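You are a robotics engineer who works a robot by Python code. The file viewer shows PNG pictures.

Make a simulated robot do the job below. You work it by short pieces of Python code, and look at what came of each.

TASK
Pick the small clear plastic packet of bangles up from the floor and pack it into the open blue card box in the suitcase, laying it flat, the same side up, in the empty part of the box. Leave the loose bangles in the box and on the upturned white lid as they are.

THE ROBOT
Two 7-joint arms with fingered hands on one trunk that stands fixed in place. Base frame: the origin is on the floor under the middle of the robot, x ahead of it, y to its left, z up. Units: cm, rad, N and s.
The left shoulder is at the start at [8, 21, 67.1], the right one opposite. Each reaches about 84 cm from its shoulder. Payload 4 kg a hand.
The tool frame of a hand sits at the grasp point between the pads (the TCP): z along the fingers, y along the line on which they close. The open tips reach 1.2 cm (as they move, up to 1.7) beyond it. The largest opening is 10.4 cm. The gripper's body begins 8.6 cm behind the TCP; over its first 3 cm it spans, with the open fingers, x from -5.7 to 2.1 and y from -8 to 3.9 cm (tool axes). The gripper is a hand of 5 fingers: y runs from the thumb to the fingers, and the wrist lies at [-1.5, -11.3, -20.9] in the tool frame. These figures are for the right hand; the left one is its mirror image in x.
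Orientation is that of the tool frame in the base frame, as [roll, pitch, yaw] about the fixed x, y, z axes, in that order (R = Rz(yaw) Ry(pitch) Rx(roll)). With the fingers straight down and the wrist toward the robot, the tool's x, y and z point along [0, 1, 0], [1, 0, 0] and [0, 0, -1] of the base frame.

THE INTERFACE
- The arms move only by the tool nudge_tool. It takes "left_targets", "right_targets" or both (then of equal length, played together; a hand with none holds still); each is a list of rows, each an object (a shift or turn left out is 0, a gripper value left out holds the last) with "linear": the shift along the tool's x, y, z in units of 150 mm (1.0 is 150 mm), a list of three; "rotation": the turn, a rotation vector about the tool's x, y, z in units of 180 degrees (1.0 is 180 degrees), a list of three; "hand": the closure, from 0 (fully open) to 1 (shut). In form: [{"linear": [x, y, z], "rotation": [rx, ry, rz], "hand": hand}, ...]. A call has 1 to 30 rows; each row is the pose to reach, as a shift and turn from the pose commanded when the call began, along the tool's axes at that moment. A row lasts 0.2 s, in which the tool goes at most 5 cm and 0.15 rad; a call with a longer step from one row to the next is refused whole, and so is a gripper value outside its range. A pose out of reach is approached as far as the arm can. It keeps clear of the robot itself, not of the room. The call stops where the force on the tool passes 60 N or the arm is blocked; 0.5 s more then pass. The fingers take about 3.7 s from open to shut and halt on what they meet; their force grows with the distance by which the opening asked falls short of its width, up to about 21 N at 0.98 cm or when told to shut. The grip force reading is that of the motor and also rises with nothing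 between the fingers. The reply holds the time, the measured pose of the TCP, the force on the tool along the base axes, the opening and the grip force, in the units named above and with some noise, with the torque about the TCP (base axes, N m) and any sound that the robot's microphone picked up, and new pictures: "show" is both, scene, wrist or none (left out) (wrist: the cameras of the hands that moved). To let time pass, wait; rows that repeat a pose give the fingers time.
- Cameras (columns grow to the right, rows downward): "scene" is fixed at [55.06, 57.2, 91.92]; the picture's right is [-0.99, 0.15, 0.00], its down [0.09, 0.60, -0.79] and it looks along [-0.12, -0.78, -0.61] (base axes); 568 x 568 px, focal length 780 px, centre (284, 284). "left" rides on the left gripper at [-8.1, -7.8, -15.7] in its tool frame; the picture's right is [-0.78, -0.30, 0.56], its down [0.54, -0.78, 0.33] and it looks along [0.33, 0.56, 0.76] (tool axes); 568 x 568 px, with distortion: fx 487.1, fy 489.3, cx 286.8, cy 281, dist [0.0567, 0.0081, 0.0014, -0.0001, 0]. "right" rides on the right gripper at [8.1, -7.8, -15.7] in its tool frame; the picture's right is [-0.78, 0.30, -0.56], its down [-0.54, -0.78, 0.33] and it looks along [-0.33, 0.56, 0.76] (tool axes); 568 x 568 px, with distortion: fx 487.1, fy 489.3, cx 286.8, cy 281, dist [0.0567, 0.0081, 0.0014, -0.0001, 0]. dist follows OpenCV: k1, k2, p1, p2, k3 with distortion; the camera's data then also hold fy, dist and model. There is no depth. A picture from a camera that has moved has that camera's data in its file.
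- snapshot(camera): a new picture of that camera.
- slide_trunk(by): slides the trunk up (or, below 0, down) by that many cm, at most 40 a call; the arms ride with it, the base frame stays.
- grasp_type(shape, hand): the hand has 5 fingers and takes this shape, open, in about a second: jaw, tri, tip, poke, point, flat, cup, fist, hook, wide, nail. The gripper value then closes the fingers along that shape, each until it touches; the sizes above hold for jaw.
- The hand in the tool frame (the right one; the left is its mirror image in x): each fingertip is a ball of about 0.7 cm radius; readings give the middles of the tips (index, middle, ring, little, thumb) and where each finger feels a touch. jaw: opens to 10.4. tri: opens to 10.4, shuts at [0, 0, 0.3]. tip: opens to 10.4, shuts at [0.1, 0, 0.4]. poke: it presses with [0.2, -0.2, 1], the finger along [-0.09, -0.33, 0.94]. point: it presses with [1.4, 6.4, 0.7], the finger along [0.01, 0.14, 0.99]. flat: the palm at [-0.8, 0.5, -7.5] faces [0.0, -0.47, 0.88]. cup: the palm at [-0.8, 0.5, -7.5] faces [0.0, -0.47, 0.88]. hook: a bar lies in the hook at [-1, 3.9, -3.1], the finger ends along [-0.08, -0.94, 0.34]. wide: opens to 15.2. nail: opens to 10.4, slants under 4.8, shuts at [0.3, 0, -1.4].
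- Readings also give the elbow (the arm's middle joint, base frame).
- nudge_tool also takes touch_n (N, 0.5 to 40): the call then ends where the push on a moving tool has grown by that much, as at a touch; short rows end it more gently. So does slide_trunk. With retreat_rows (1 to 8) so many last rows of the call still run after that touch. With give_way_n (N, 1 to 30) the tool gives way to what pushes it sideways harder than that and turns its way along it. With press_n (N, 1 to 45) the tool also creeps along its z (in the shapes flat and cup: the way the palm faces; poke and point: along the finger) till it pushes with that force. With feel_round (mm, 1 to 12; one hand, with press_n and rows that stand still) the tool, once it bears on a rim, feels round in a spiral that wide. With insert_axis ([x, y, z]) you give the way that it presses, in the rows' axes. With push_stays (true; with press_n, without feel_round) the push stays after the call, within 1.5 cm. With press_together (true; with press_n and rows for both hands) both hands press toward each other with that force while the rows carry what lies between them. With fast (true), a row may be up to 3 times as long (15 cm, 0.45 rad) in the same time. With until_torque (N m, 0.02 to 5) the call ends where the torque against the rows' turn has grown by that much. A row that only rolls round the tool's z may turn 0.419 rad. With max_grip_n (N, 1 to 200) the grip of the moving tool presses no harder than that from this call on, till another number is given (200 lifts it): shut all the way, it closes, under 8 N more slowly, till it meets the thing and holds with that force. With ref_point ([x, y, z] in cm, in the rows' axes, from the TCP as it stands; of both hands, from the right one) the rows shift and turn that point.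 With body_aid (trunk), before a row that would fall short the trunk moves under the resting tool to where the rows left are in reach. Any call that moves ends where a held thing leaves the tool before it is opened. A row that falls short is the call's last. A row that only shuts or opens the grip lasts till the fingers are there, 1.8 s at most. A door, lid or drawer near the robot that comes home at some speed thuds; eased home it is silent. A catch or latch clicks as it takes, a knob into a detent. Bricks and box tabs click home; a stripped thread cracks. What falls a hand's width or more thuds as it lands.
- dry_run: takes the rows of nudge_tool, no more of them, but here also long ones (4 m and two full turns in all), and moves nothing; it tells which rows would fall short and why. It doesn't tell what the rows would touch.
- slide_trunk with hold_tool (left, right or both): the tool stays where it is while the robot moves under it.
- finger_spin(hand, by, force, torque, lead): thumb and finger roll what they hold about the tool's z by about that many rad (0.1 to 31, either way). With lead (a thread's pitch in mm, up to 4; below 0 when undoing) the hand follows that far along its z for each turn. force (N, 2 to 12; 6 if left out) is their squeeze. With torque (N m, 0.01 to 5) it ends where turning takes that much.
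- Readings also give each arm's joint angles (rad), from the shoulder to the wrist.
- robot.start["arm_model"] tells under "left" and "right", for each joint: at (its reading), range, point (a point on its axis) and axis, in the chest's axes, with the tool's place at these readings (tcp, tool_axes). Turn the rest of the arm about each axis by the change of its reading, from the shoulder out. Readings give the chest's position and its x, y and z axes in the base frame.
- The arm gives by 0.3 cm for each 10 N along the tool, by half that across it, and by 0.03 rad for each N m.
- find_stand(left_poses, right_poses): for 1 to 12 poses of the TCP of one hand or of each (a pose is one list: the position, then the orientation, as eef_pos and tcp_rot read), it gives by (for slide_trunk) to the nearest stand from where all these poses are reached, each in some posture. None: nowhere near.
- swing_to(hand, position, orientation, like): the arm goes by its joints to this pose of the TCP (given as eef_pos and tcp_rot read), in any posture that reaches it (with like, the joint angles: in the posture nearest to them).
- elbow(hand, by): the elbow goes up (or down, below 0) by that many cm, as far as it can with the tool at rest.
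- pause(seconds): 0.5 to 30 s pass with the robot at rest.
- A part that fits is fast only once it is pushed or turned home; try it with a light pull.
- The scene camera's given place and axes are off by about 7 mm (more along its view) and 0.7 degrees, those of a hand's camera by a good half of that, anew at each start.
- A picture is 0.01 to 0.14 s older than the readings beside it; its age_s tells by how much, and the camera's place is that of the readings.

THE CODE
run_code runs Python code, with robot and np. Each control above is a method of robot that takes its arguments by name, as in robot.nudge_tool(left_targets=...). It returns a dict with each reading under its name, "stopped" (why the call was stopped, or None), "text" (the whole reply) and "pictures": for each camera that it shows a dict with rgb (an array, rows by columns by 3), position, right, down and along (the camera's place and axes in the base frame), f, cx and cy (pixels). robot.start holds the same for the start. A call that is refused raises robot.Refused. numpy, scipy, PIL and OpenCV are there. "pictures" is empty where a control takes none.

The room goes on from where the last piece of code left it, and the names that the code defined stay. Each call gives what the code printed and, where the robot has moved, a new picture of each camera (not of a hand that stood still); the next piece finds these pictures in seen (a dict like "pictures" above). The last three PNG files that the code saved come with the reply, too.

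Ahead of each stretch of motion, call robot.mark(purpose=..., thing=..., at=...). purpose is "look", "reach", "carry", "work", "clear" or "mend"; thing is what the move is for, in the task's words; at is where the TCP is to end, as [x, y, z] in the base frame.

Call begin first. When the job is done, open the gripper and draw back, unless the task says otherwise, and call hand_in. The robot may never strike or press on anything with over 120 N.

Request:
begin()

```text
The code runs in /workdir/runs/start0.
time_s: 0.0
left_eef_pos: [35.78, -5.46, 39.75]
left_tcp_rot: [-3.14, 0.0, 1.57]
left_force: [0.6, -0.1, -0.2]
left_wrist_torque: [0.03, -0.01, 0.03]
left_gripper_width: 10.37
left_grasp_force: 0.0
left_shape: jaw
left_fingertips: [[-0.59, 5.81, 0.3], [1.09, 5.94, 0.39], [2.7, 5.97, -0.01], [4.26, 5.7, -1.83], [0.05, -5.89, 0.14]]
left_joint angles: [-0.864, 0.393, -0.148, 1.948, -0.511, -1.916, 0.731]
left_elbow: [14.51, 13.97, 38.66]
right_eef_pos: [38.13, -42.37, 37.99]
right_tcp_rot: [3.142, 0.001, 1.571]
right_force: [0.6, -0.7, -0.1]
right_wrist_torque: [0.0, -0.01, -0.03]
right_gripper_width: 10.36
right_grasp_force: 0.0
right_shape: jaw
right_fingertips: [[0.6, 5.81, 0.27], [-1.14, 5.84, 0.4], [-2.83, 5.95, 0.04], [-4.33, 5.68, -1.84], [0.01, -5.88, 0.25]]
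right_joint angles: [0.799, 0.335, 0.098, 1.941, 0.473, -1.81, -0.674]
right_elbow: [13.7, -26.44, 38.16]
trunk travel left (down, up): [-4.6, 79.4]
chest position: [0.06, -0.1, 67.0]
chest axes: [[1.0, -0.0004, -0.0016], [0.0004, 1.0, 0.0012], [0.0016, -0.0012, 1.0]]
at 0 s; pictures: scene, right, left
```

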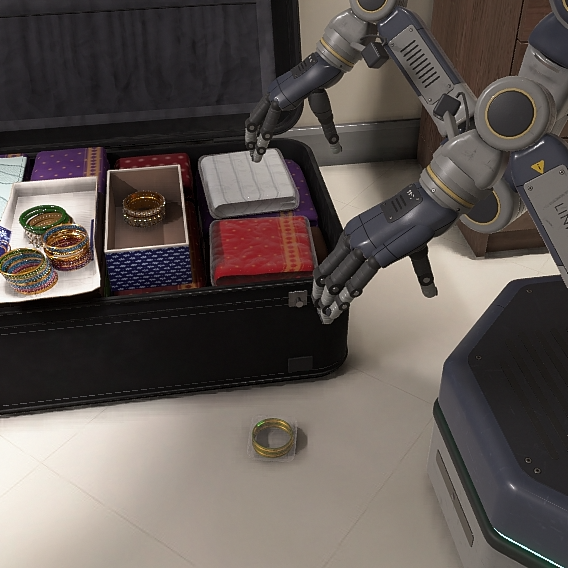

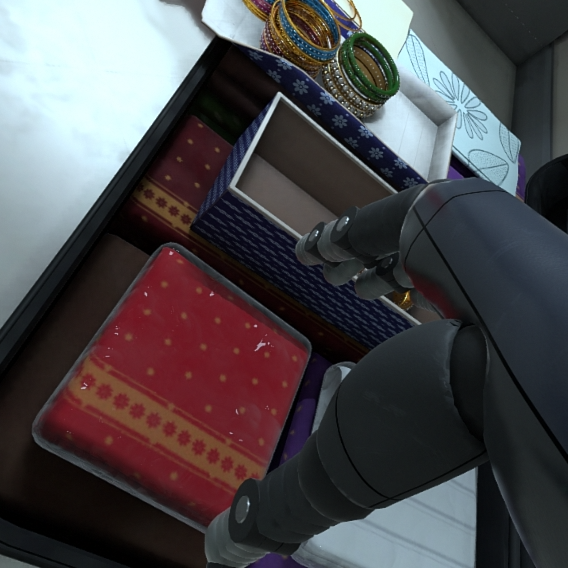

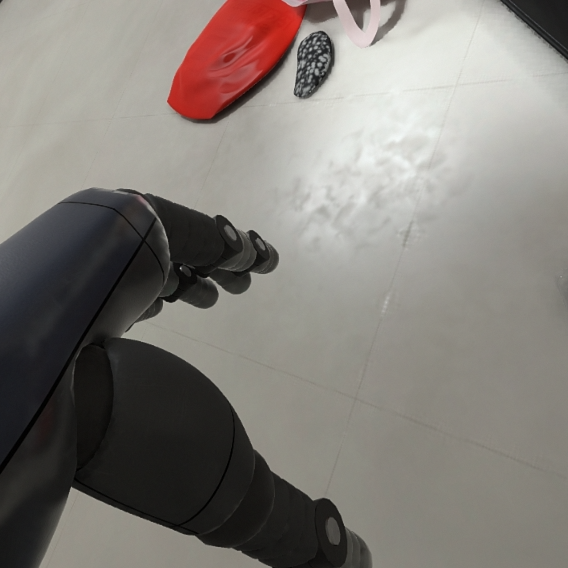

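```python
from PIL import Image
import cv2, json
st=robot.start
print(st.keys())
P=st['pictures']
for k,v in P.items():
    print(k,{a:b for a,b in v.items() if a!='rgb'})
def crop(p,box,s,name):
    im=Image.fromarray(p['rgb'] if isinstance(p,dict) else p).crop(box)
    im=im.resize((int(im.width*s),int(im.height*s)),Image.BICUBIC); im.save(name)
crop(P['scene'],(230,395,320,485),10,'a.png')
crop(P['scene'],(80,140,240,310),6,'b.png')
crop(P['right'],(170,60,470,360),3.3,'c.png')
print(st['arm_model'])
```

```text
dict_keys(['stopped', 'text', 'time_s', 'left_eef_pos', 'left_tcp_rot', 'left_force', 'left_wrist_torque', 'left_gripper_width', 'left_grasp_force', 'left_shape', 'left_fingertips', 'left_joint angles', 'left_elbow', 'right_eef_pos', 'right_tcp_rot', 'right_force', 'right_wrist_torque', 'right_gripper_width', 'right_grasp_force', 'right_shape', 'right_fingertips', 'right_joint angles', 'right_elbow', 'trunk travel left (down, up)', 'chest position', 'chest axes', 'pictures', 'arm_model'])
scene {'position': array([55.06, 57.2 , 91.92]), 'right': array([-0.9886,  0.1507,  0.    ]), 'down': array([ 0.0922,  0.6048, -0.791 ]), 'along': array([-0.1192, -0.782 , -0.6118]), 'f': 780.3, 'cx': 284.0, 'cy': 284.0, 'age_s': 0.041}
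right {'position': array([ 30.3 , -34.27,  53.75]), 'right': array([ 0.2972, -0.7772,  0.5547]), 'down': array([-0.7772, -0.5344, -0.3322]), 'along': array([ 0.5546, -0.3323, -0.7629]), 'f': 487.1, 'cx': 286.8, 'cy': 281.0, 'fy': 489.3, 'dist': array([ 0.0567,  0.0081,  0.0014, -0.0001,  0.    ]), 'model': 'radial', 'age_s': 0.036}
left {'position': array([ 28.  , -13.68,  55.56]), 'right': array([-0.2978, -0.7752, -0.5571]), 'down': array([-0.7772,  0.5358, -0.3301]), 'along': array([ 0.5544,  0.3346, -0.762 ]), 'f': 487.1, 'cx': 286.8, 'cy': 281.0, 'fy': 489.3, 'dist': array([ 0.0567,  0.0081,  0.0014, -0.0001,  0.    ]), 'model': 'radial', 'age_s': 0.039}
{'left': {'at': [-0.86481, 0.3934, -0.1487, 1.94709, -0.51208, -1.91602, 0.73147], 'range': [[-1.8675, 1.8675], [-1.15192, 2.16421], [-2.56563, 2.56563], [0.03491, 2.56563], [-2.86234, 2.86234], [-2.00713, 2.00713], [-3.00197, 3.00197]], 'point': [[7.88, 21.09, 7.0], [7.89, 21.08, 0.0], [10.14, 18.44, -8.31], [14.44, 13.88, -28.45], [17.02, 8.98, -20.36], [24.23, -3.83, -6.21], [28.46, -3.84, -11.8]], 'axis': [[-0.0016, 0.0012, 1.0], [-0.761, -0.6488, -0.0005], [-0.2502, 0.2928, 0.9229], [-0.8413, -0.5376, -0.0575], [-0.3538, 0.6278, -0.6933], [-0.533, -0.7444, -0.4022], [-0.6035, 0.0013, 0.7974]], 'slides': [False, False, False, False, False, False, False], 'tcp': [35.62, -5.36, -27.11], 'tool_axes': [[0.0004, 1.0, -0.0013], [1.0, -0.0004, 0.0021], [0.0021, -0.0013, -1.0]]}, 'right': {'at': [0.79866, 0.3358, 0.09721, 1.94063, 0.47229, -1.81026, -0.67282], 'range': [[-1.8675, 1.8675], [-1.15192, 2.16421], [-2.56563, 2.56563], [0.03491, 2.56563], [-2.86234, 2.86234], [-2.00713, 2.00713], [-3.00197, 3.00197]], 'point': [[7.88, -20.91, 7.05], [7.89, -20.92, 0.05], [9.97, -23.06, -8.44], [13.66, -26.56, -28.92], [17.25,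 -31.38, -21.17], [26.68, -43.72, -7.94], [30.9, -43.73, -13.53]], 'axis': [[0.0016, -0.0012, -1.0], [-0.7164, -0.6977, -0.0004], [0.2314, -0.2371, -0.9435], [-0.7769, -0.6288, -0.0325], [0.4623, -0.6048, 0.6484], [-0.4974, -0.7823, -0.3749], [0.6035, -0.0016, -0.7974]], 'slides': [False, False, False, False, False, False, False], 'tcp': [38.07, -42.26, -28.84], 'tool_axes': [[0.0006, 1.0, -0.0015], [1.0, -0.0006, 0.0021], [0.0021, -0.0015, -1.0]]}}
at 0 s; pictures: a.png, b.png, c.png
```

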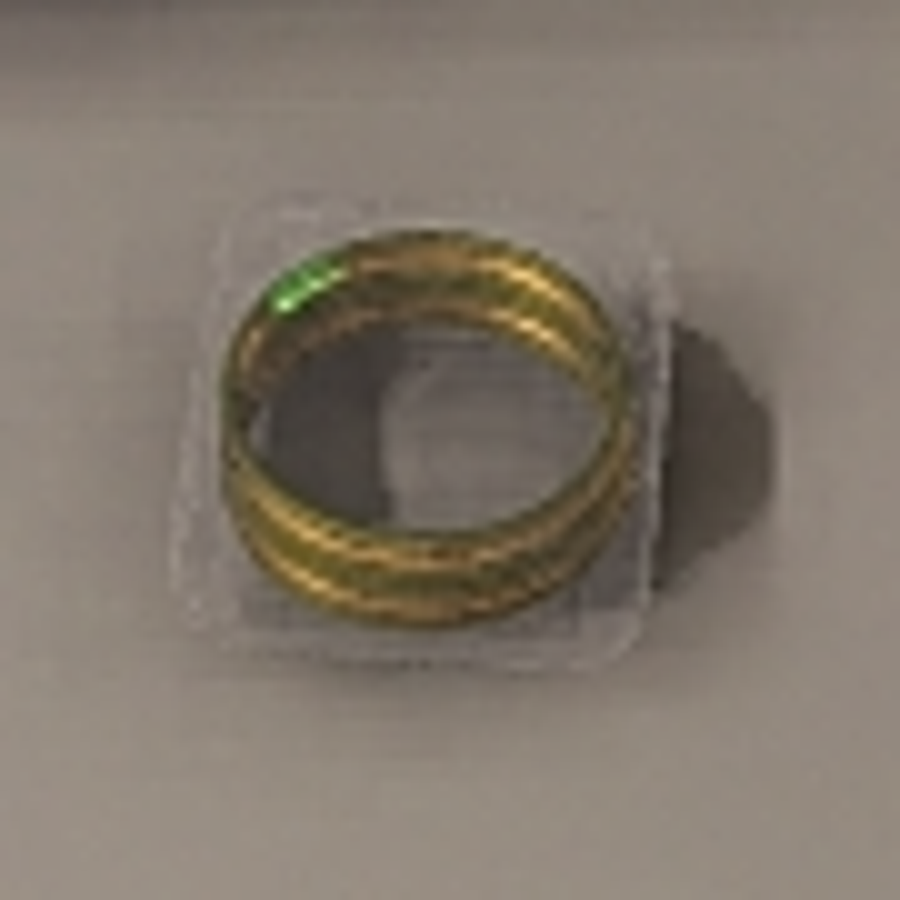

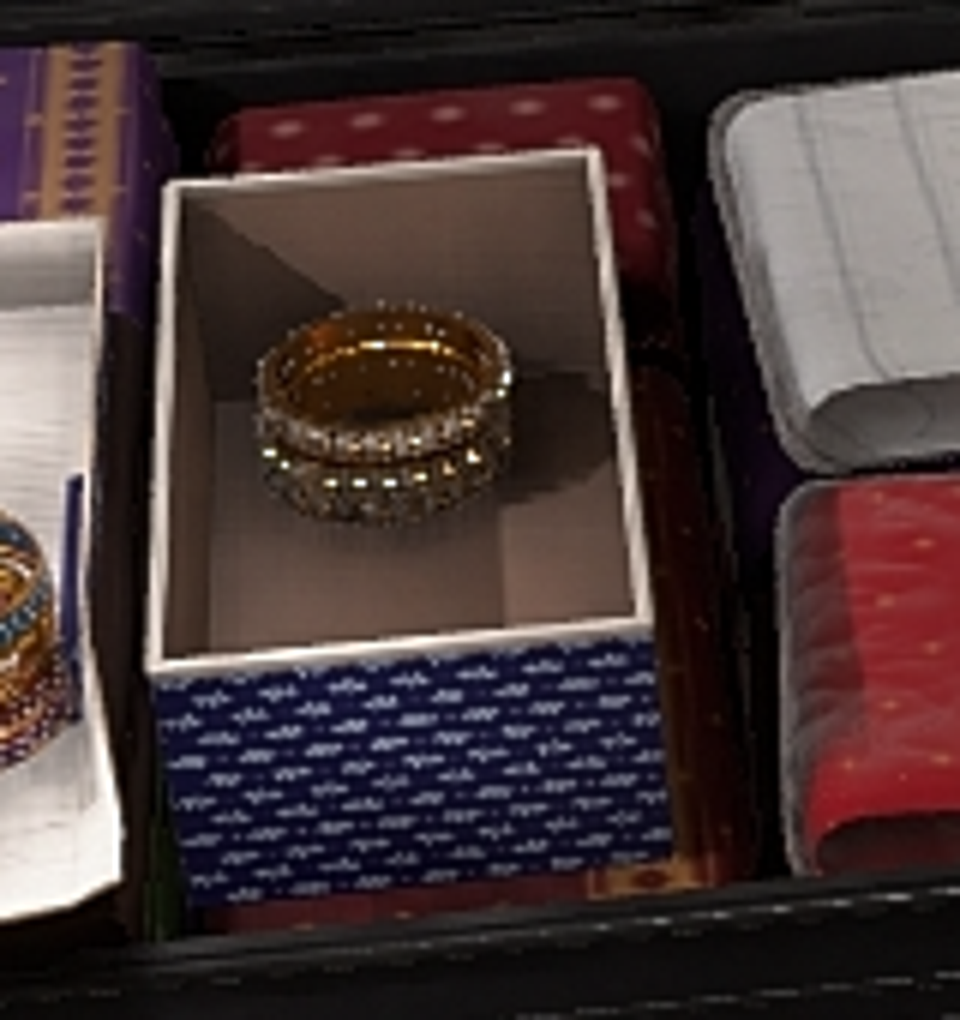

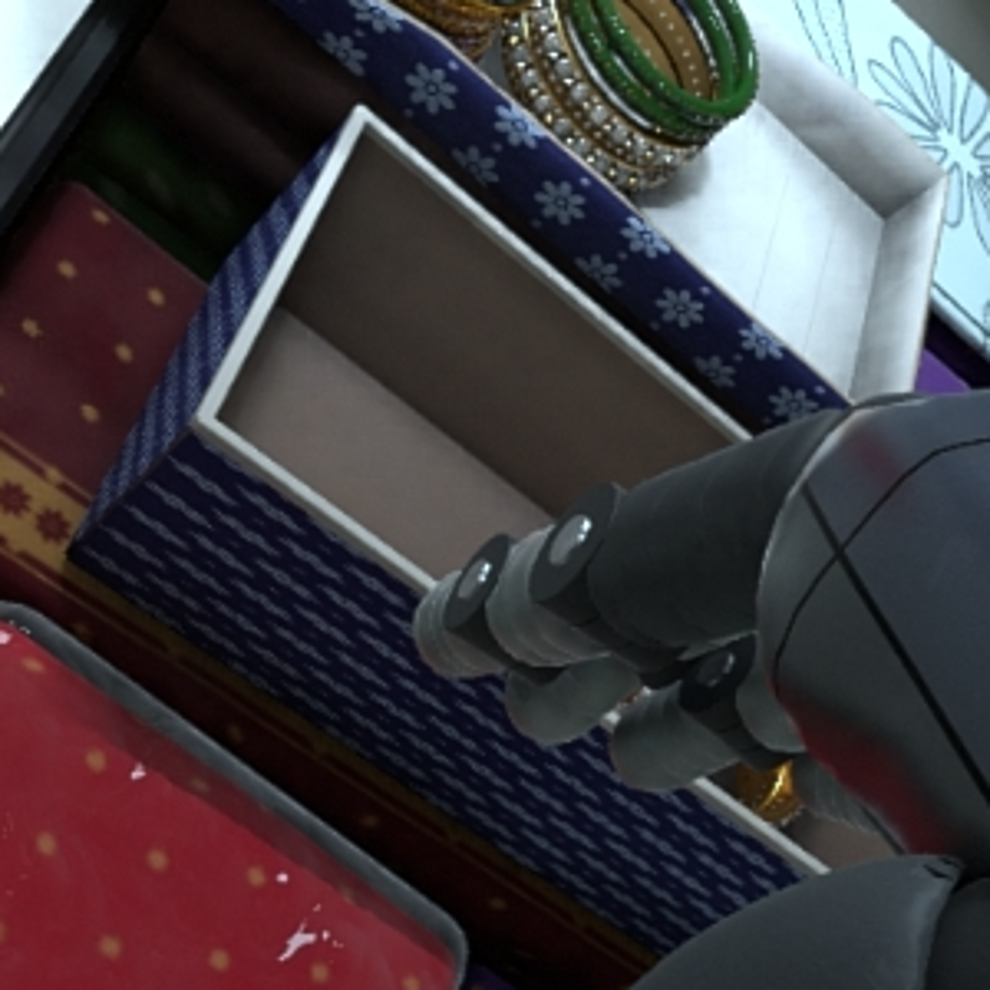

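```python
def ray(p,uv):
    u,v=uv
    if 'dist' in p:
        K=np.array([[p['f'],0,p['cx']],[0,p['fy'],p['cy']],[0,0,1]])
        x,y=cv2.undistortPoints(np.array([[[u,v]]],float),K,np.array(p['dist']))[0,0]
    else:
        x=(u-p['cx'])/p['f']; y=(v-p['cy'])/p['f']
    d=np.array(p['along'])+x*np.array(p['right'])+y*np.array(p['down'])
    return np.array(p['position']),d/np.linalg.norm(d)
def onz(p,uv,z):
    o,d=ray(p,uv); return o+d*(z-o[2])/d[2]
def proj(p,X):
    X=np.atleast_2d(X)-np.array(p['position'])
    c=np.stack([X@p['right'],X@p['down'],X@p['along']],1)
    K=np.array([[p['f'],0,p['cx']],[0,p.get('fy',p['f']),p['cy']],[0,0,1]])
    return cv2.projectPoints(c.astype(float),np.zeros(3),np.zeros(3),K,np.array(p.get('dist',np.zeros(5)),float))[0][:,0]
def tri(*obs):
    A=np.zeros((3,3));b=np.zeros(3);R=[]
    for p,uv in obs:
        o,d=ray(p,uv);M=np.eye(3)-np.outer(d,d);A+=M;b+=M@o;R.append((o,M))
    X=np.linalg.solve(A,b)
    return X.round(2),[round(float(np.linalg.norm(M@(X-o))),2) for o,M in R]
def avg(cam,n=10):
    ps=[robot.snapshot(camera=cam)['pictures'][cam] for i in range(n)]
    p=dict(ps[0]); p['rgbf']=np.mean([q['rgb'].astype(float) for q in ps],0); p['rgb']=p['rgbf'].round().astype(np.uint8)
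    for k in ['position','right','down','along']: p[k]=np.mean([q[k] for q in ps],0)
    return p
S0=avg('scene');R0=avg('right');L0=avg('left')
def cr(p,box,s,name,lo=0,hi=255,g=1):
    a=p.get('rgbf',p['rgb']).astype(np.float32)[box[1]:box[3],box[0]:box[2]]
    a=cv2.resize(a,None,fx=s,fy=s,interpolation=cv2.INTER_CUBIC)
    a=(np.clip((a-lo)/(hi-lo),0,1)**g*255).astype(np.uint8)
    if name: Image.fromarray(a).save(name)
    return a
cr(S0,(230,395,320,485),10,'a.png',70,180)
cr(L0,(468,220,568,380),6,'b.png',60,160)
cr(S0,(0,100,380,440),2.8,'c.png',0,255,0.55)
sc=lambda x,y:(x/6+80,y/6+140)
rc=lambda x,y:(x/3.3+170,y/3.3+60)
print(tri((S0,sc(146,670)),(R0,rc(360,103))))
print(tri((S0,sc(655,630)),(R0,rc(193,422))))
print('bottom',tri((S0,sc(673,857)),(R0,rc(68,553))))
for z in (22,23,24,25):
  print(z,[onz(S0,sc(*q),z).round(1) for q in [(146,670),(655,630),(597,146),(165,182)]])
for z in (0,1,2,3):
  print(z,[onz(S0,(q[0]/10+230,q[1]/10+395),z).round(1) for q in [(230,190),(680,220),(640,675),(160,640),(430,385)]])
```

```text
(array([ 67.09, -39.18,  25.74]), [0.11, 0.11])
(array([ 54.71, -39.29,  25.55]), [0.12, 0.12])
bottom (array([ 54.77, -39.34,  18.38]), [0.1, 0.1])
22 [array([ 67.7, -44.4,  22. ]), array([ 54.6, -44.3,  22. ]), array([ 54.9, -70.4,  22. ]), array([ 67.9, -70.1,  22. ])]
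23 [array([ 67.5, -43. ,  23. ]), array([ 54.6, -42.8,  23. ]), array([ 54.9, -68.5,  23. ]), array([ 67.7, -68.3,  23. ])]
24 [array([ 67.3, -41.5,  24. ]), array([ 54.6, -41.4,  24. ]), array([ 54.9, -66.7,  24. ]), array([ 67.5, -66.5,  24. ])]
25 [array([ 67.1, -40.1,  25. ]), array([ 54.6, -39.9,  25. ]), array([ 54.9, -64.9,  25. ]), array([ 67.3, -64.7,  25. ])]
0 [array([ 47.1, -27.8,  -0. ]), array([ 40.1, -26.1,   0. ]), array([ 42.2, -17.2,   0. ]), array([ 49.2, -18.9,   0. ]), array([ 44.5, -23.3,   0. ])]
1 [array([ 47.2, -26.8,   1. ]), array([ 40.3, -25.1,   1. ]), array([ 42.4, -16.4,   1. ]), array([ 49.3, -18.1,   1. ]), array([ 44.6, -22.4,   1. ])]
2 [array([ 47.3, -25.9,   2. ]), array([ 40.5, -24.2,   2. ]), array([ 42.5, -15.6,   2. ]), array([ 49.3, -17.3,   2. ]), array([ 44.7, -21.5,   2. ])]
3 [array([ 47.3, -25. ,   3. ]), array([ 40.6, -23.3,   3. ]), array([ 42.6, -14.8,   3. ]), array([ 49.4, -16.5,   3. ]), array([ 44.9, -20.6,   3. ])]
at 0 s; pictures: a.png, b.png, c.png
```

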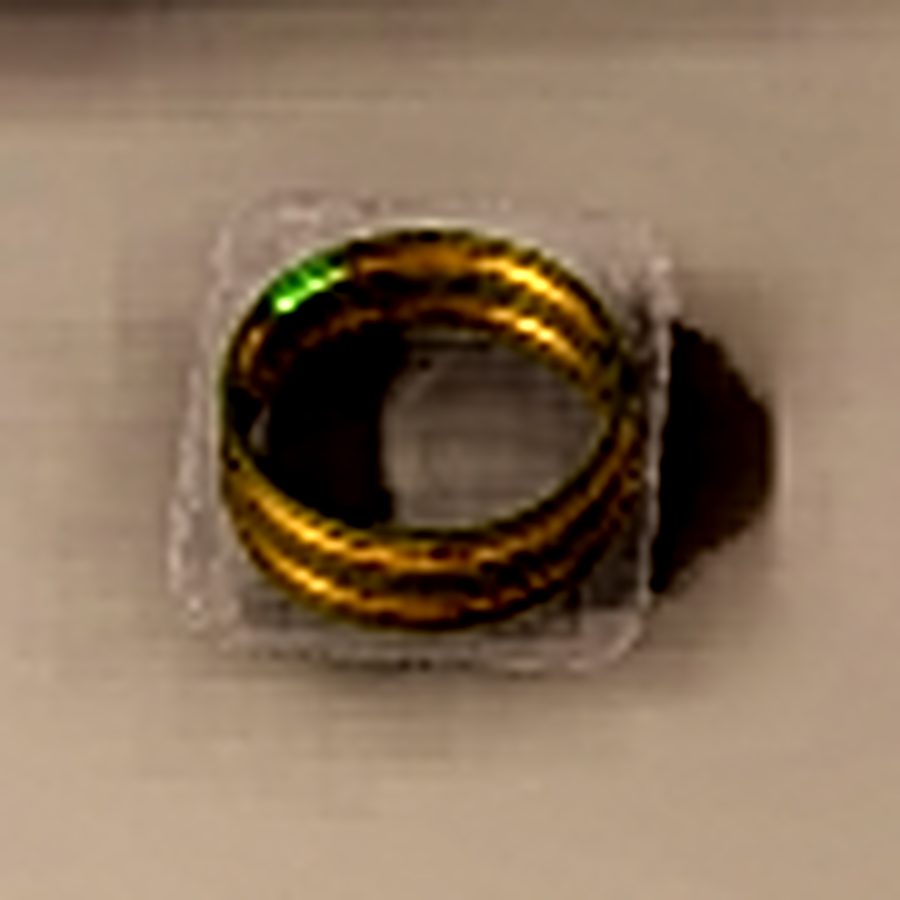

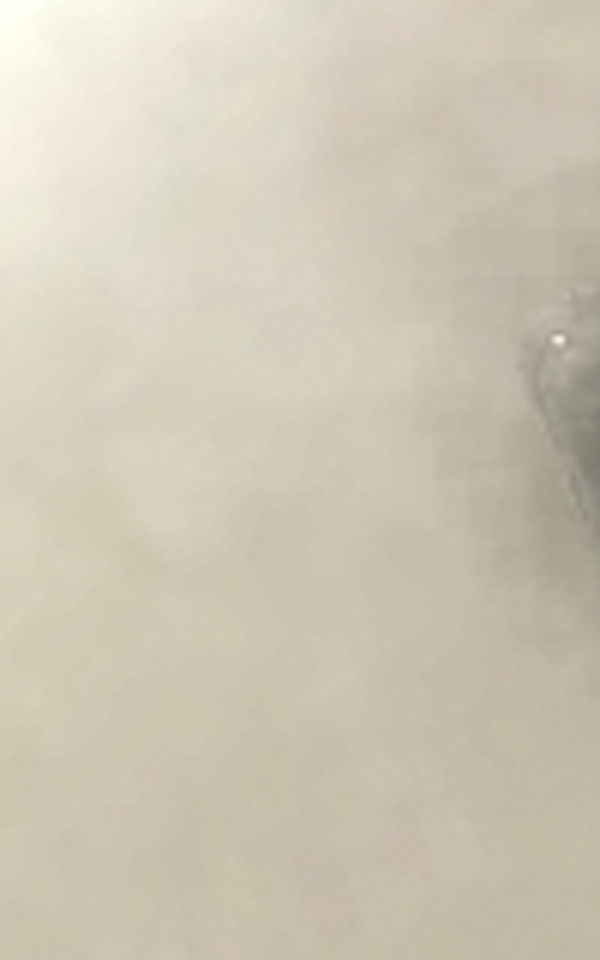

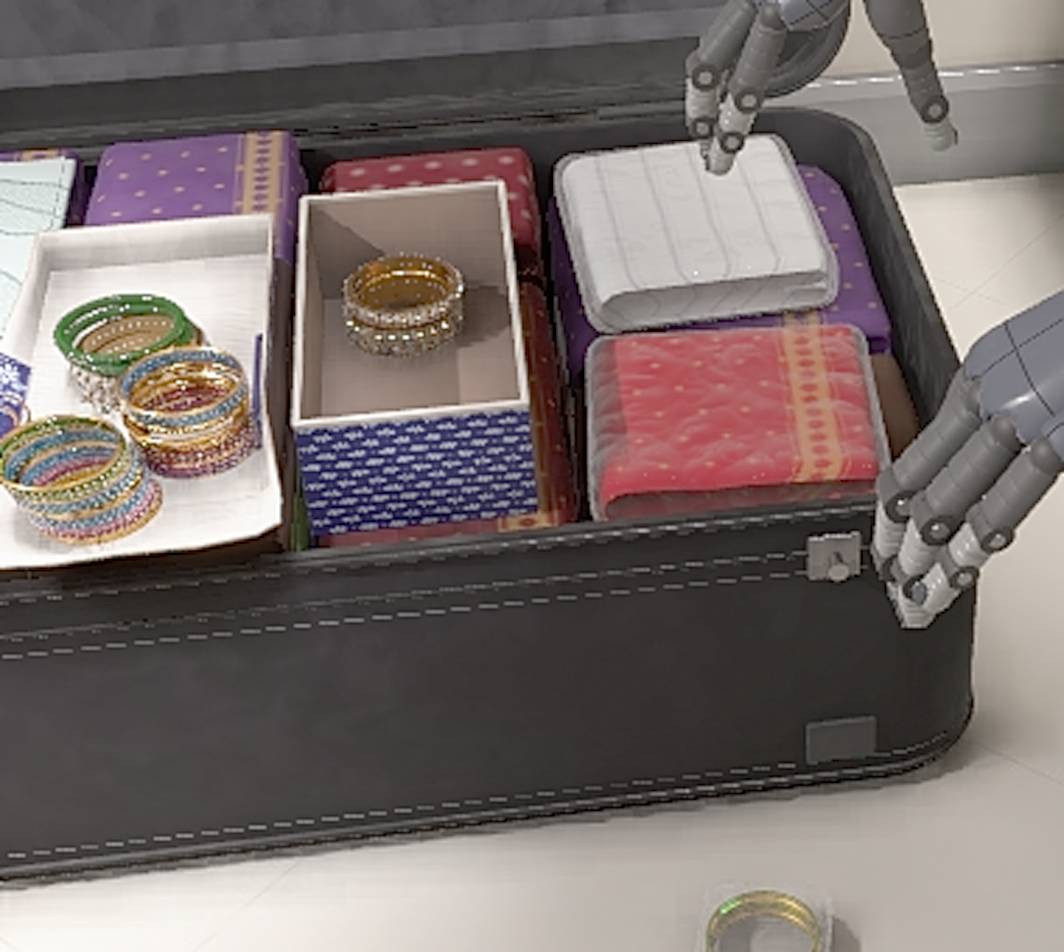

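```python
from scipy.spatial.transform import Rotation as Rot, Slerp
print('bangle front bottom',onz(S0,sc(385,528),18.8))
for z in (21,22,23): print('bangle top',z,[onz(S0,sc(*q),z).round(1) for q in [(385,375),(255,385),(515,372),(385,302),(385,450)]])
print('far floor edge',[onz(S0,sc(213,402),z).round(1) for z in (18,18.5,19)])
print('floor corner right cam',[onz(R0,rc(283,305),z).round(1) for z in (18,18.5,19,19.5)])
s3=lambda x,y:(x/2.8,y/2.8+100)
print('suitcase foot',[onz(S0,s3(*q),0).round(1) for q in [(10,888),(500,830),(880,782),(970,720)]])
for z in (19,20,21,22,23): print('suitcase rim',z,[onz(S0,s3(*q),z).round(1) for q in [(310,550),(600,522),(860,497)]],[onz(R0,q,z).round(1) for q in [(215,38),(0,330),(228,45),(0,372)]])
print('robot base',[onz(S0,q,0).round(1) for q in [(428,475),(465,567)]],[onz(S0,q,z).round(1) for q in [(445,365),(512,282)] for z in (20,25,30)])
print('packet corner L',[onz(L0,(468+525/6,220+340/6),z).round(1) for z in (0,1,2)])
def Rdown(a):  # a: heading of tool y in the base frame, deg
    a=np.radians(a); y=np.array([np.cos(a),np.sin(a),0]); z=np.array([0,0,-1.]); return np.stack([np.cross(y,z),y,z],1)
def pose(p,R): return list(map(float,p))+list(map(float,Rot.from_matrix(R).as_euler('xyz')))
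for ps in ([pose([44.7,-21.5,1.4],Rdown(-14))],[pose([61.8,-46.8,20],Rdown(-90))],[pose([61.8,-46.8,30],Rdown(-90))],[pose([44.7,-21.5,1.4],Rdown(-14)),pose([61.8,-46.8,20],Rdown(-90)),pose([61.8,-46.8,30],Rdown(-90))]):
    print(robot.find_stand(right_poses=ps)['text'])
```

```text
bangle front bottom [ 61.82415814 -55.09673301  18.8       ]
bangle top 21 [array([ 61.5, -59.7,  21. ]), array([ 65.2, -59.7,  21. ]), array([ 57.9, -59.3,  21. ]), array([ 61.5, -63.8,  21. ]), array([ 61.6, -55.7,  21. ])]
bangle top 22 [array([ 61.4, -58. ,  22. ]), array([ 65.1, -58.1,  22. ]), array([ 57.8, -57.6,  22. ]), array([ 61.4, -62.1,  22. ]), array([ 61.5, -54.1,  22. ])]
bangle top 23 [array([ 61.4, -56.4,  23. ]), array([ 64.9, -56.4,  23. ]), array([ 57.8, -56. ,  23. ]), array([ 61.3, -60.4,  23. ]), array([ 61.4, -52.5,  23. ])]
far floor edge [array([ 66.9, -63.9,  18. ]), array([ 66.8, -63.1,  18.5]), array([ 66.7, -62.2,  19. ])]
floor corner right cam [array([ 67.5, -41.5,  18. ]), array([ 66.9, -41.4,  18.5]), array([ 66.4, -41.3,  19. ]), array([ 65.9, -41.2,  19.5])]
suitcase foot [array([ 86.1, -33. ,   0. ]), array([ 58.6, -33.4,   0. ]), array([ 36.1, -33.9,   0. ]), array([ 29.6, -38.4,   0. ])]
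suitcase rim 19 [array([ 67. , -36.9,  19. ]), array([ 51.4, -37. ,  19. ]), array([ 37.1, -37.1,  19. ])] [array([ 75.9, -32.1,  19. ]), array([ 39.9, -32.3,  19. ]), array([ 76.4, -33.5,  19. ]), array([ 37.7, -33.7,  19. ])]
suitcase rim 20 [array([ 66.8, -35.6,  20. ]), array([ 51.5, -35.7,  20. ]), array([ 37.3, -35.8,  20. ])] [array([ 74.5, -32.2,  20. ]), array([ 39.6, -32.3,  20. ]), array([ 75.1, -33.5,  20. ]), array([ 37.5, -33.7,  20. ])]
suitcase rim 21 [array([ 66.6, -34.3,  21. ]), array([ 51.5, -34.4,  21. ]), array([ 37.6, -34.5,  21. ])] [array([ 73.2, -32.2,  21. ]), array([ 39.3, -32.4,  21. ]), array([ 73.7, -33.5,  21. ]), array([ 37.2, -33.7,  21. ])]
suitcase rim 22 [array([ 66.5, -33. ,  22. ]), array([ 51.6, -33.1,  22. ]), array([ 37.8, -33.2,  22. ])] [array([ 71.9, -32.3,  22. ]), array([ 39. , -32.5,  22. ]), array([ 72.4, -33.6,  22. ]), array([ 37. , -33.8,  22. ])]
suitcase rim 23 [array([ 66.3, -31.7,  23. ]), array([ 51.6, -31.8,  23. ]), array([ 38.1, -31.9,  23. ])] [array([ 70.6, -32.3,  23. ]), array([ 38.8, -32.5,  23. ]), array([ 71.1, -33.6,  23. ]), array([ 36.8, -33.8,  23. ])]
robot base [array([ 23.2, -12. ,   0. ]), array([22.8,  3.2,  0. ])] [array([ 22.6, -14.1,  20. ]), array([24.8, -9.2, 25. ]), array([27.1, -4.2, 30. ]), array([  6.9, -30. ,  20. ]), array([ 10.3, -24. ,  25. ]), array([ 13.6, -17.9,  30. ])]
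packet corner L [array([ 48.9, -18.4,   0. ]), array([ 48.6, -18.3,   1. ]), array([ 48.2, -18.3,   2. ])]
by: 0.0
by: None
by: 0.0
by: None
at 0 s; pictures: scene
```

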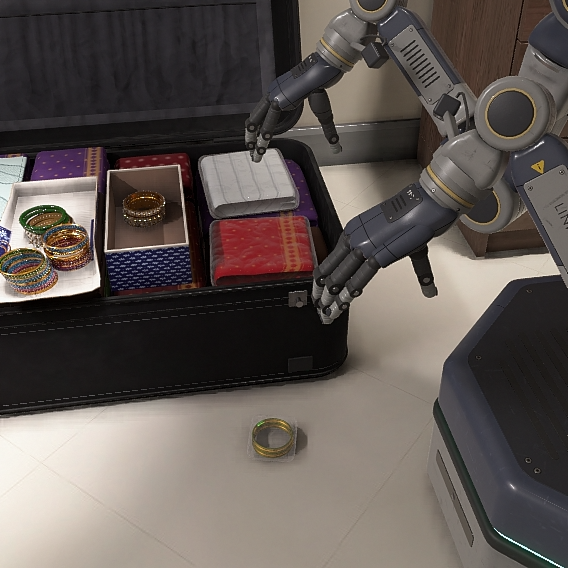

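```python
from scipy.optimize import least_squares
AM=st['arm_model']['right']
CH=np.array(st['chest position']);CA=np.array(st['chest axes']).T
def fk(q,dz=0):
    R=np.eye(3);t=np.zeros(3);pts=[]
    for i in range(7):
        p=np.array(AM['point'][i]);a=np.array(AM['axis'][i]);a/=np.linalg.norm(a)
        pts.append(R@p+t)
        Ri=Rot.from_rotvec(a*(q[i]-AM['at'][i])).as_matrix()
        t=R@(p-Ri@p)+t;R=R@Ri
    w=lambda v:CA@v+CH+[0,0,dz]
    return w(R@np.array(AM['tcp'])+t),CA@R@np.array(AM['tool_axes']).T,[w(p) for p in pts]
rng=np.array(AM['range'])
def ik(p,R,q0,dz=0):
    def f(q):
        a,B,_=fk(q,dz);return np.r_[a-p,30*Rot.from_matrix(B@R.T).as_rotvec(),0.05*(q-q0)]
    s=least_squares(f,np.clip(q0,rng[:,0]+1e-3,rng[:,1]-1e-3),bounds=(rng[:,0],rng[:,1]))
    return s.x,np.linalg.norm(s.fun[:6])
q0=np.array(AM['at'])
def Rt(a,ty=0,tx=0): return Rdown(a)@Rot.from_euler('yx',[ty,tx],degrees=True).as_matrix()
np.set_printoptions(precision=2,suppress=True,linewidth=200)
for dz in (0,-4.4):
  for p,a,ty in [([44.7,-21.5,1.4],-14,0),([44.7,-21.5,1.4],-14,8),([61.3,-47,20],-90,0),([61.3,-47,20],-80,0),([61.3,-47,20],-90,8),([61.3,-47,30],-90,0)]:
    q,e=ik(np.array(p),Rt(a,ty),q0,dz);_,_,pts=fk(q,dz)
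    print(dz,p,a,ty,'err %.2f'%e,q,'elbow',pts[3],'wrist',pts[5],'d %.1f'%np.linalg.norm(pts[5]-pts[1]))
```

```text
0 [44.7, -21.5, 1.4] -14 0 err 0.00 [ 0.26  0.04 -0.31  0.96 -0.44 -0.41  0.65] elbow [  7.09 -21.43  36.95] wrist [ 33.33 -20.2   22.32] d 51.4
0 [44.7, -21.5, 1.4] -14 8 err 0.00 [ 0.33  0.03 -0.27  0.96  0.03 -0.32  0.2 ] elbow [  6.67 -21.14  36.97] wrist [ 32.63 -23.01  21.91] d 51.5
0 [61.3, -47, 20] -90 0 err 0.00 [ 0.29  1.1  -0.51  0.06 -0.22 -1.08  1.64] elbow [ 32.46 -29.37  51.73] wrist [ 59.81 -35.64  40.91] d 59.9
0 [61.3, -47, 20] -80 0 err 0.00 [ 0.36  0.93 -0.34  0.36 -0.39 -1.09  1.42] elbow [ 29.25 -29.76  47.67] wrist [ 57.86 -36.08  40.92] d 58.3
0 [61.3, -47, 20] -90 8 err 0.00 [ 0.36  0.87 -0.29  0.45 -0.45 -1.11  1.63] elbow [ 28.1  -29.26  46.27] wrist [ 56.91 -35.64  40.5 ] d 57.6
0 [61.3, -47, 30] -90 0 err 0.00 [ 0.35  0.99 -0.26  0.59 -0.42 -1.44  1.4 ] elbow [ 30.37 -29.84  49.02] wrist [ 59.81 -35.65  50.91] d 56.2
-4.4 [44.7, -21.5, 1.4] -14 0 err 0.00 [ 0.38 -0.03 -0.4   1.18 -0.32 -0.54  0.48] elbow [  5.1  -20.72  32.68] wrist [ 33.33 -20.2   22.32] d 47.6
-4.4 [44.7, -21.5, 1.4] -14 8 err 0.00 [ 0.47 -0.05 -0.36  1.18  0.03 -0.48  0.15] elbow [  4.71 -20.19  32.72] wrist [ 32.63 -23.01  21.91] d 47.6
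-4.4 [61.3, -47, 20] -90 0 err 0.00 [ 0.34  1.   -0.33  0.39 -0.38 -1.28  1.52] elbow [ 30.58 -29.8   44.87] wrist [ 59.81 -35.64  40.91] d 58.1
-4.4 [61.3, -47, 20] -80 0 err 0.00 [ 0.37  0.9  -0.26  0.57 -0.42 -1.24  1.31] elbow [ 28.54 -29.58  42.44] wrist [ 57.86 -36.08  40.92] d 56.5
-4.4 [61.3, -47, 20] -90 8 err 0.00 [ 0.36  0.85 -0.21  0.64 -0.47 -1.25  1.52] elbow [ 27.61 -28.96  41.29] wrist [ 56.91 -35.64  40.5 ] d 55.7
-4.4 [61.3, -47, 30] -90 0 err 0.00 [ 0.35  1.02 -0.24  0.69 -0.43 -1.55  1.33] elbow [ 30.82 -30.01  45.28] wrist [ 59.81 -35.65  50.92] d 55.1
at 0 s; pictures: none, as the robot has not moved
```

```python
cur={'p':np.array(st['right_eef_pos']),'R':Rot.from_euler('xyz',st['right_tcp_rot']).as_matrix()}
def row(p,R,h=None,base=None):
    b=base or cur
    r={'linear':list(map(float,b['R'].T@(np.array(p)-b['p'])/15)),'rotation':list(map(float,Rot.from_matrix(b['R'].T@R).as_rotvec()/np.pi))}
    if h is not None: r['hand']=float(h)
    return r
for a,ty in [(-90,0),(-85,0),(-80,0),(-75,0),(-90,5),(-90,8)]:
    rows=[row([44,-28,33],Rt(-7,ty/2)),row([44.7,-21.5,18],Rt(-14,ty)),row([44.7,-21.5,1.4],Rt(-14,ty)),row([45,-23,29],Rt(-14,ty)),row([61.3,-47,31],Rt(a,ty)),row([61.3,-47,24.4],Rt(a,ty)),row([61.3,-47,20],Rt(a,ty))]
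    print(a,ty,robot.dry_run(right_targets=rows)['text'])
```

```text
-90 0 every row is in reach
right fingertips at the last pose, as now bent (base frame): [[61.9, -52.7, 19.8], [60.2, -52.8, 19.7], [58.5, -52.8, 20.1], [57.0, -52.6, 22.0], [61.3, -41.0, 19.9]]
-85 0 every row is in reach
right fingertips at the last pose, as now bent (base frame): [[62.4, -52.7, 19.8], [60.7, -52.9, 19.7], [59.0, -53.1, 20.1], [57.5, -53.0, 22.0], [60.8, -41.1, 19.9]]
-80 0 every row is in reach
right fingertips at the last pose, as now bent (base frame): [[62.9, -52.6, 19.8], [61.3, -52.9, 19.7], [59.6, -53.2, 20.1], [58.1, -53.3, 22.0], [60.3, -41.1, 19.9]]
-75 0 every row is in reach
right fingertips at the last pose, as now bent (base frame): [[63.4, -52.4, 19.8], [61.8, -52.9, 19.7], [60.1, -53.4, 20.1], [58.6, -53.6, 22.0], [59.8, -41.2, 19.9]]
-90 5 every row is in reach
right fingertips at the last pose, as now bent (base frame): [[61.9, -52.7, 19.8], [60.3, -52.8, 19.6], [58.5, -52.8, 19.8], [56.9, -52.6, 21.6], [61.3, -41.0, 19.9]]
-90 8 every row is in reach
right fingertips at the last pose, as now bent (base frame): [[62.0, -52.7, 19.9], [60.3, -52.8, 19.5], [58.6, -52.8, 19.7], [56.8, -52.6, 21.4], [61.4, -41.0, 19.9]]
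at 0 s; pictures: scene
```

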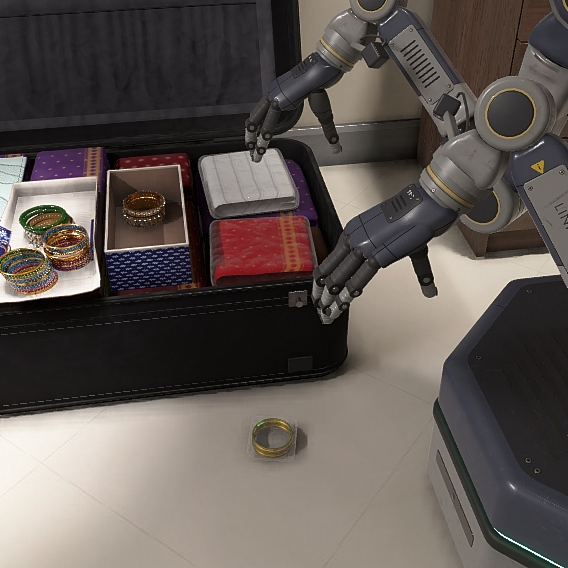

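```python
from scipy.interpolate import PchipInterpolator
def path(wps,R1,h0=None,h1=None,vmax=3.6,wmax=0.12,rot_span=(0,1),nmin=3):
    W=np.array([cur['p']]+[np.array(w,float) for w in wps])
    s=np.r_[0,np.cumsum(np.linalg.norm(np.diff(W,axis=0),axis=1))];s/=s[-1]
    f=PchipInterpolator(s,W)
    sl=Slerp([0,1],Rot.from_matrix([cur['R'],R1]))
    for n in range(nmin,31):
        t=np.linspace(0,1,401);v=np.minimum(1,np.minimum(t,1-t)/0.25+0.08);c=np.r_[0,np.cumsum((v[1:]+v[:-1])/2)];c/=c[-1]
        u=np.interp(np.arange(n+1)/n,t,c)
        ps=f(u);ru=np.clip((u-rot_span[0])/(rot_span[1]-rot_span[0]),0,1);Rs=sl(ru)
        if np.linalg.norm(np.diff(ps,axis=0),axis=1).max()<=vmax and (Rs[1:]*Rs[:-1].inv()).magnitude().max()<=wmax: break
    else: raise ValueError('too long')
    return [(ps[i],Rs[i].as_matrix(),None if h1 is None else h0+(h1-h0)*u[i]) for i in range(1,n+1)]
def meas(r): return np.array(r['right_eef_pos']),Rot.from_euler('xyz',r['right_tcp_rot']).as_matrix()
def go(pl,**kw):
    r=robot.nudge_tool(right_targets=[row(*a) for a in pl],**kw)
    if r['stopped']: cur['p'],cur['R']=meas(r)
    else: cur['p'],cur['R']=np.array(pl[-1][0]),pl[-1][1]
    print('\n'.join(l for l in r['text'].split('\n') if not l.startswith('left_') or l.startswith('left_eef') or l.startswith('left_force')))
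    return r
pl=path([[42.5,-29,33],[44.4,-23.3,24],[44.8,-21.3,10]],Rdown(-14),rot_span=(0.3,1))
for a in pl: print(a[0])
print(robot.dry_run(right_targets=[row(*a) for a in pl])['text'])
robot.mark(purpose='reach',thing='small clear plastic packet of bangles',at=[44.8,-21.3,10])
r=go(pl)
```

```text
[ 38.36 -41.66  37.95]
[ 38.87 -40.11  37.78]
[ 39.61 -37.82  37.31]
[ 40.53 -34.99  36.38]
[ 41.42 -32.27  35.1 ]
[ 42.21 -29.88  33.63]
[ 42.91 -27.78  31.91]
[ 43.6 -25.8  29.4]
[ 44.15 -24.18  26.46]
[ 44.43 -23.18  23.52]
[ 44.57 -22.5   20.59]
[ 44.68 -21.93  17.54]
[ 44.76 -21.54  14.54]
[ 44.79 -21.36  12.22]
[ 44.8  -21.31  10.7 ]
[ 44.8 -21.3  10. ]
every row is in reach
right fingertips at the last pose, as now bent (base frame): [[50.6, -22.0, 9.8], [50.3, -23.7, 9.7], [49.9, -25.4, 10.1], [49.3, -26.8, 12.0], [39.1, -19.8, 9.9]]
time_s: 3.8
left_eef_pos: [35.74, -5.39, 39.82]
left_force: [0.7, 0.3, 0.8]
right_eef_pos: [44.88, -21.07, 9.92]
right_tcp_rot: [3.14, -0.002, 1.331]
right_force: [-1.1, 0.2, 0.4]
right_wrist_torque: [-0.06, -0.02, 0.0]
right_gripper_width: 10.36
right_grasp_force: 0.1
right_shape: jaw
right_fingertips: [[0.6, 5.81, 0.27], [-1.14, 5.84, 0.4], [-2.83, 5.95, 0.04], [-4.33, 5.68, -1.84], [0.01, -5.88, 0.25]]
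right_joint angles: [0.295, -0.068, -0.309, 1.36, -0.271, -0.677, 0.407]
right_elbow: [4.03, -20.19, 37.02]
right joints allow a turn about the tool's z of: [2.618, -2.967]
trunk travel left (down, up): [-4.6, 79.4]
chest position: [0.05, -0.06, 67.0]
chest axes: [[1.0, 0.0, -0.0015], [0.0, 1.0, 0.0006], [0.0015, -0.0006, 1.0]]
at 4 s; pictures: scene, right
```

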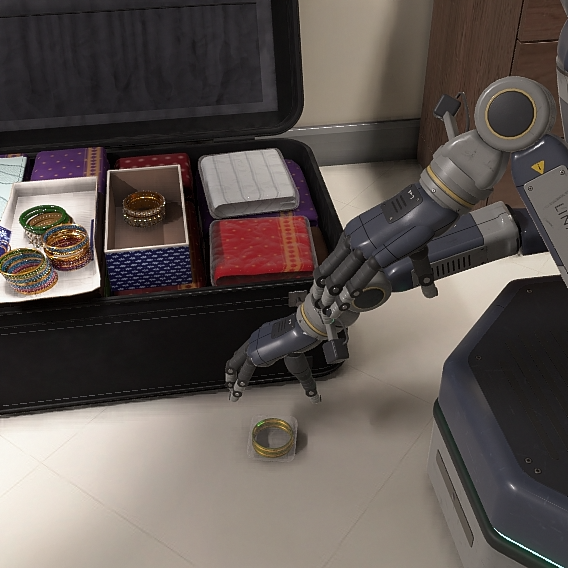

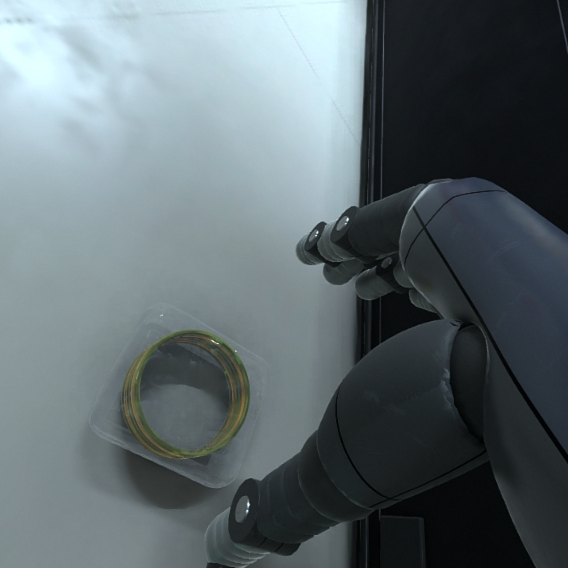

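```python
R1=avg('right');S1=avg('scene')
cr(R1,(70,285,290,505),4.5,'a.png',40,150)
def ortho(p,x0,x1,y0,y1,z,s,name,lo=0,hi=255,g=1):
    # picture: up=+x, left=+y
    xs=np.arange(x1,x0,-1/s);ys=np.arange(y1,y0,-1/s)
    X,Y=np.meshgrid(xs,ys,indexing='ij')
    uv=proj(p,np.stack([X.ravel(),Y.ravel(),np.full(X.size,z)],1)).reshape(X.shape+(2,)).astype(np.float32)
    a=cv2.remap(p.get('rgbf',p['rgb']).astype(np.float32),uv[...,0],uv[...,1],cv2.INTER_CUBIC)
    a=np.ascontiguousarray((np.clip((a-lo)/(hi-lo),0,1)**g*255).astype(np.uint8))
    for x in range(int(x0)+1,int(x1)+1):
        for y in range(int(y0),int(y1)+1):
            cv2.circle(a,(int((y1-y)*s),int((x1-x)*s)),2,(255,0,0),-1)
        cv2.putText(a,str(x),(2,int((x1-x)*s)+4),0,0.45,(255,255,0),1)
    for y in range(int(y0),int(y1)+1): cv2.putText(a,str(y),(int((y1-y)*s)-16,12),0,0.42,(255,255,0),1)
    Image.fromarray(a).save(name)
ortho(R1,38,52,-28,-14,2.0,65,'b.png',40,150)
cr(S1,(200,330,350,480),6,'c.png')
p,R=meas(r)
print([(proj(S1,p+R@np.array(t))[0]-[200,330])*6 for t in r['right_fingertips']])
print([proj(R1,p+R@np.array(t))[0] for t in r['right_fingertips']])
```

```text
[array([189.38, 423.81]), array([198.46, 375.66]), array([203.08, 315.76]), array([219.57, 218.77]), array([675.91, 437.36])]
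[array([302.08, 255.59]), array([328.9 , 276.51]), array([360.57, 291.17]), array([411.1, 300.2]), array([216.32, 537.8 ])]
at 4 s; pictures: a.png, b.png, c.png
```

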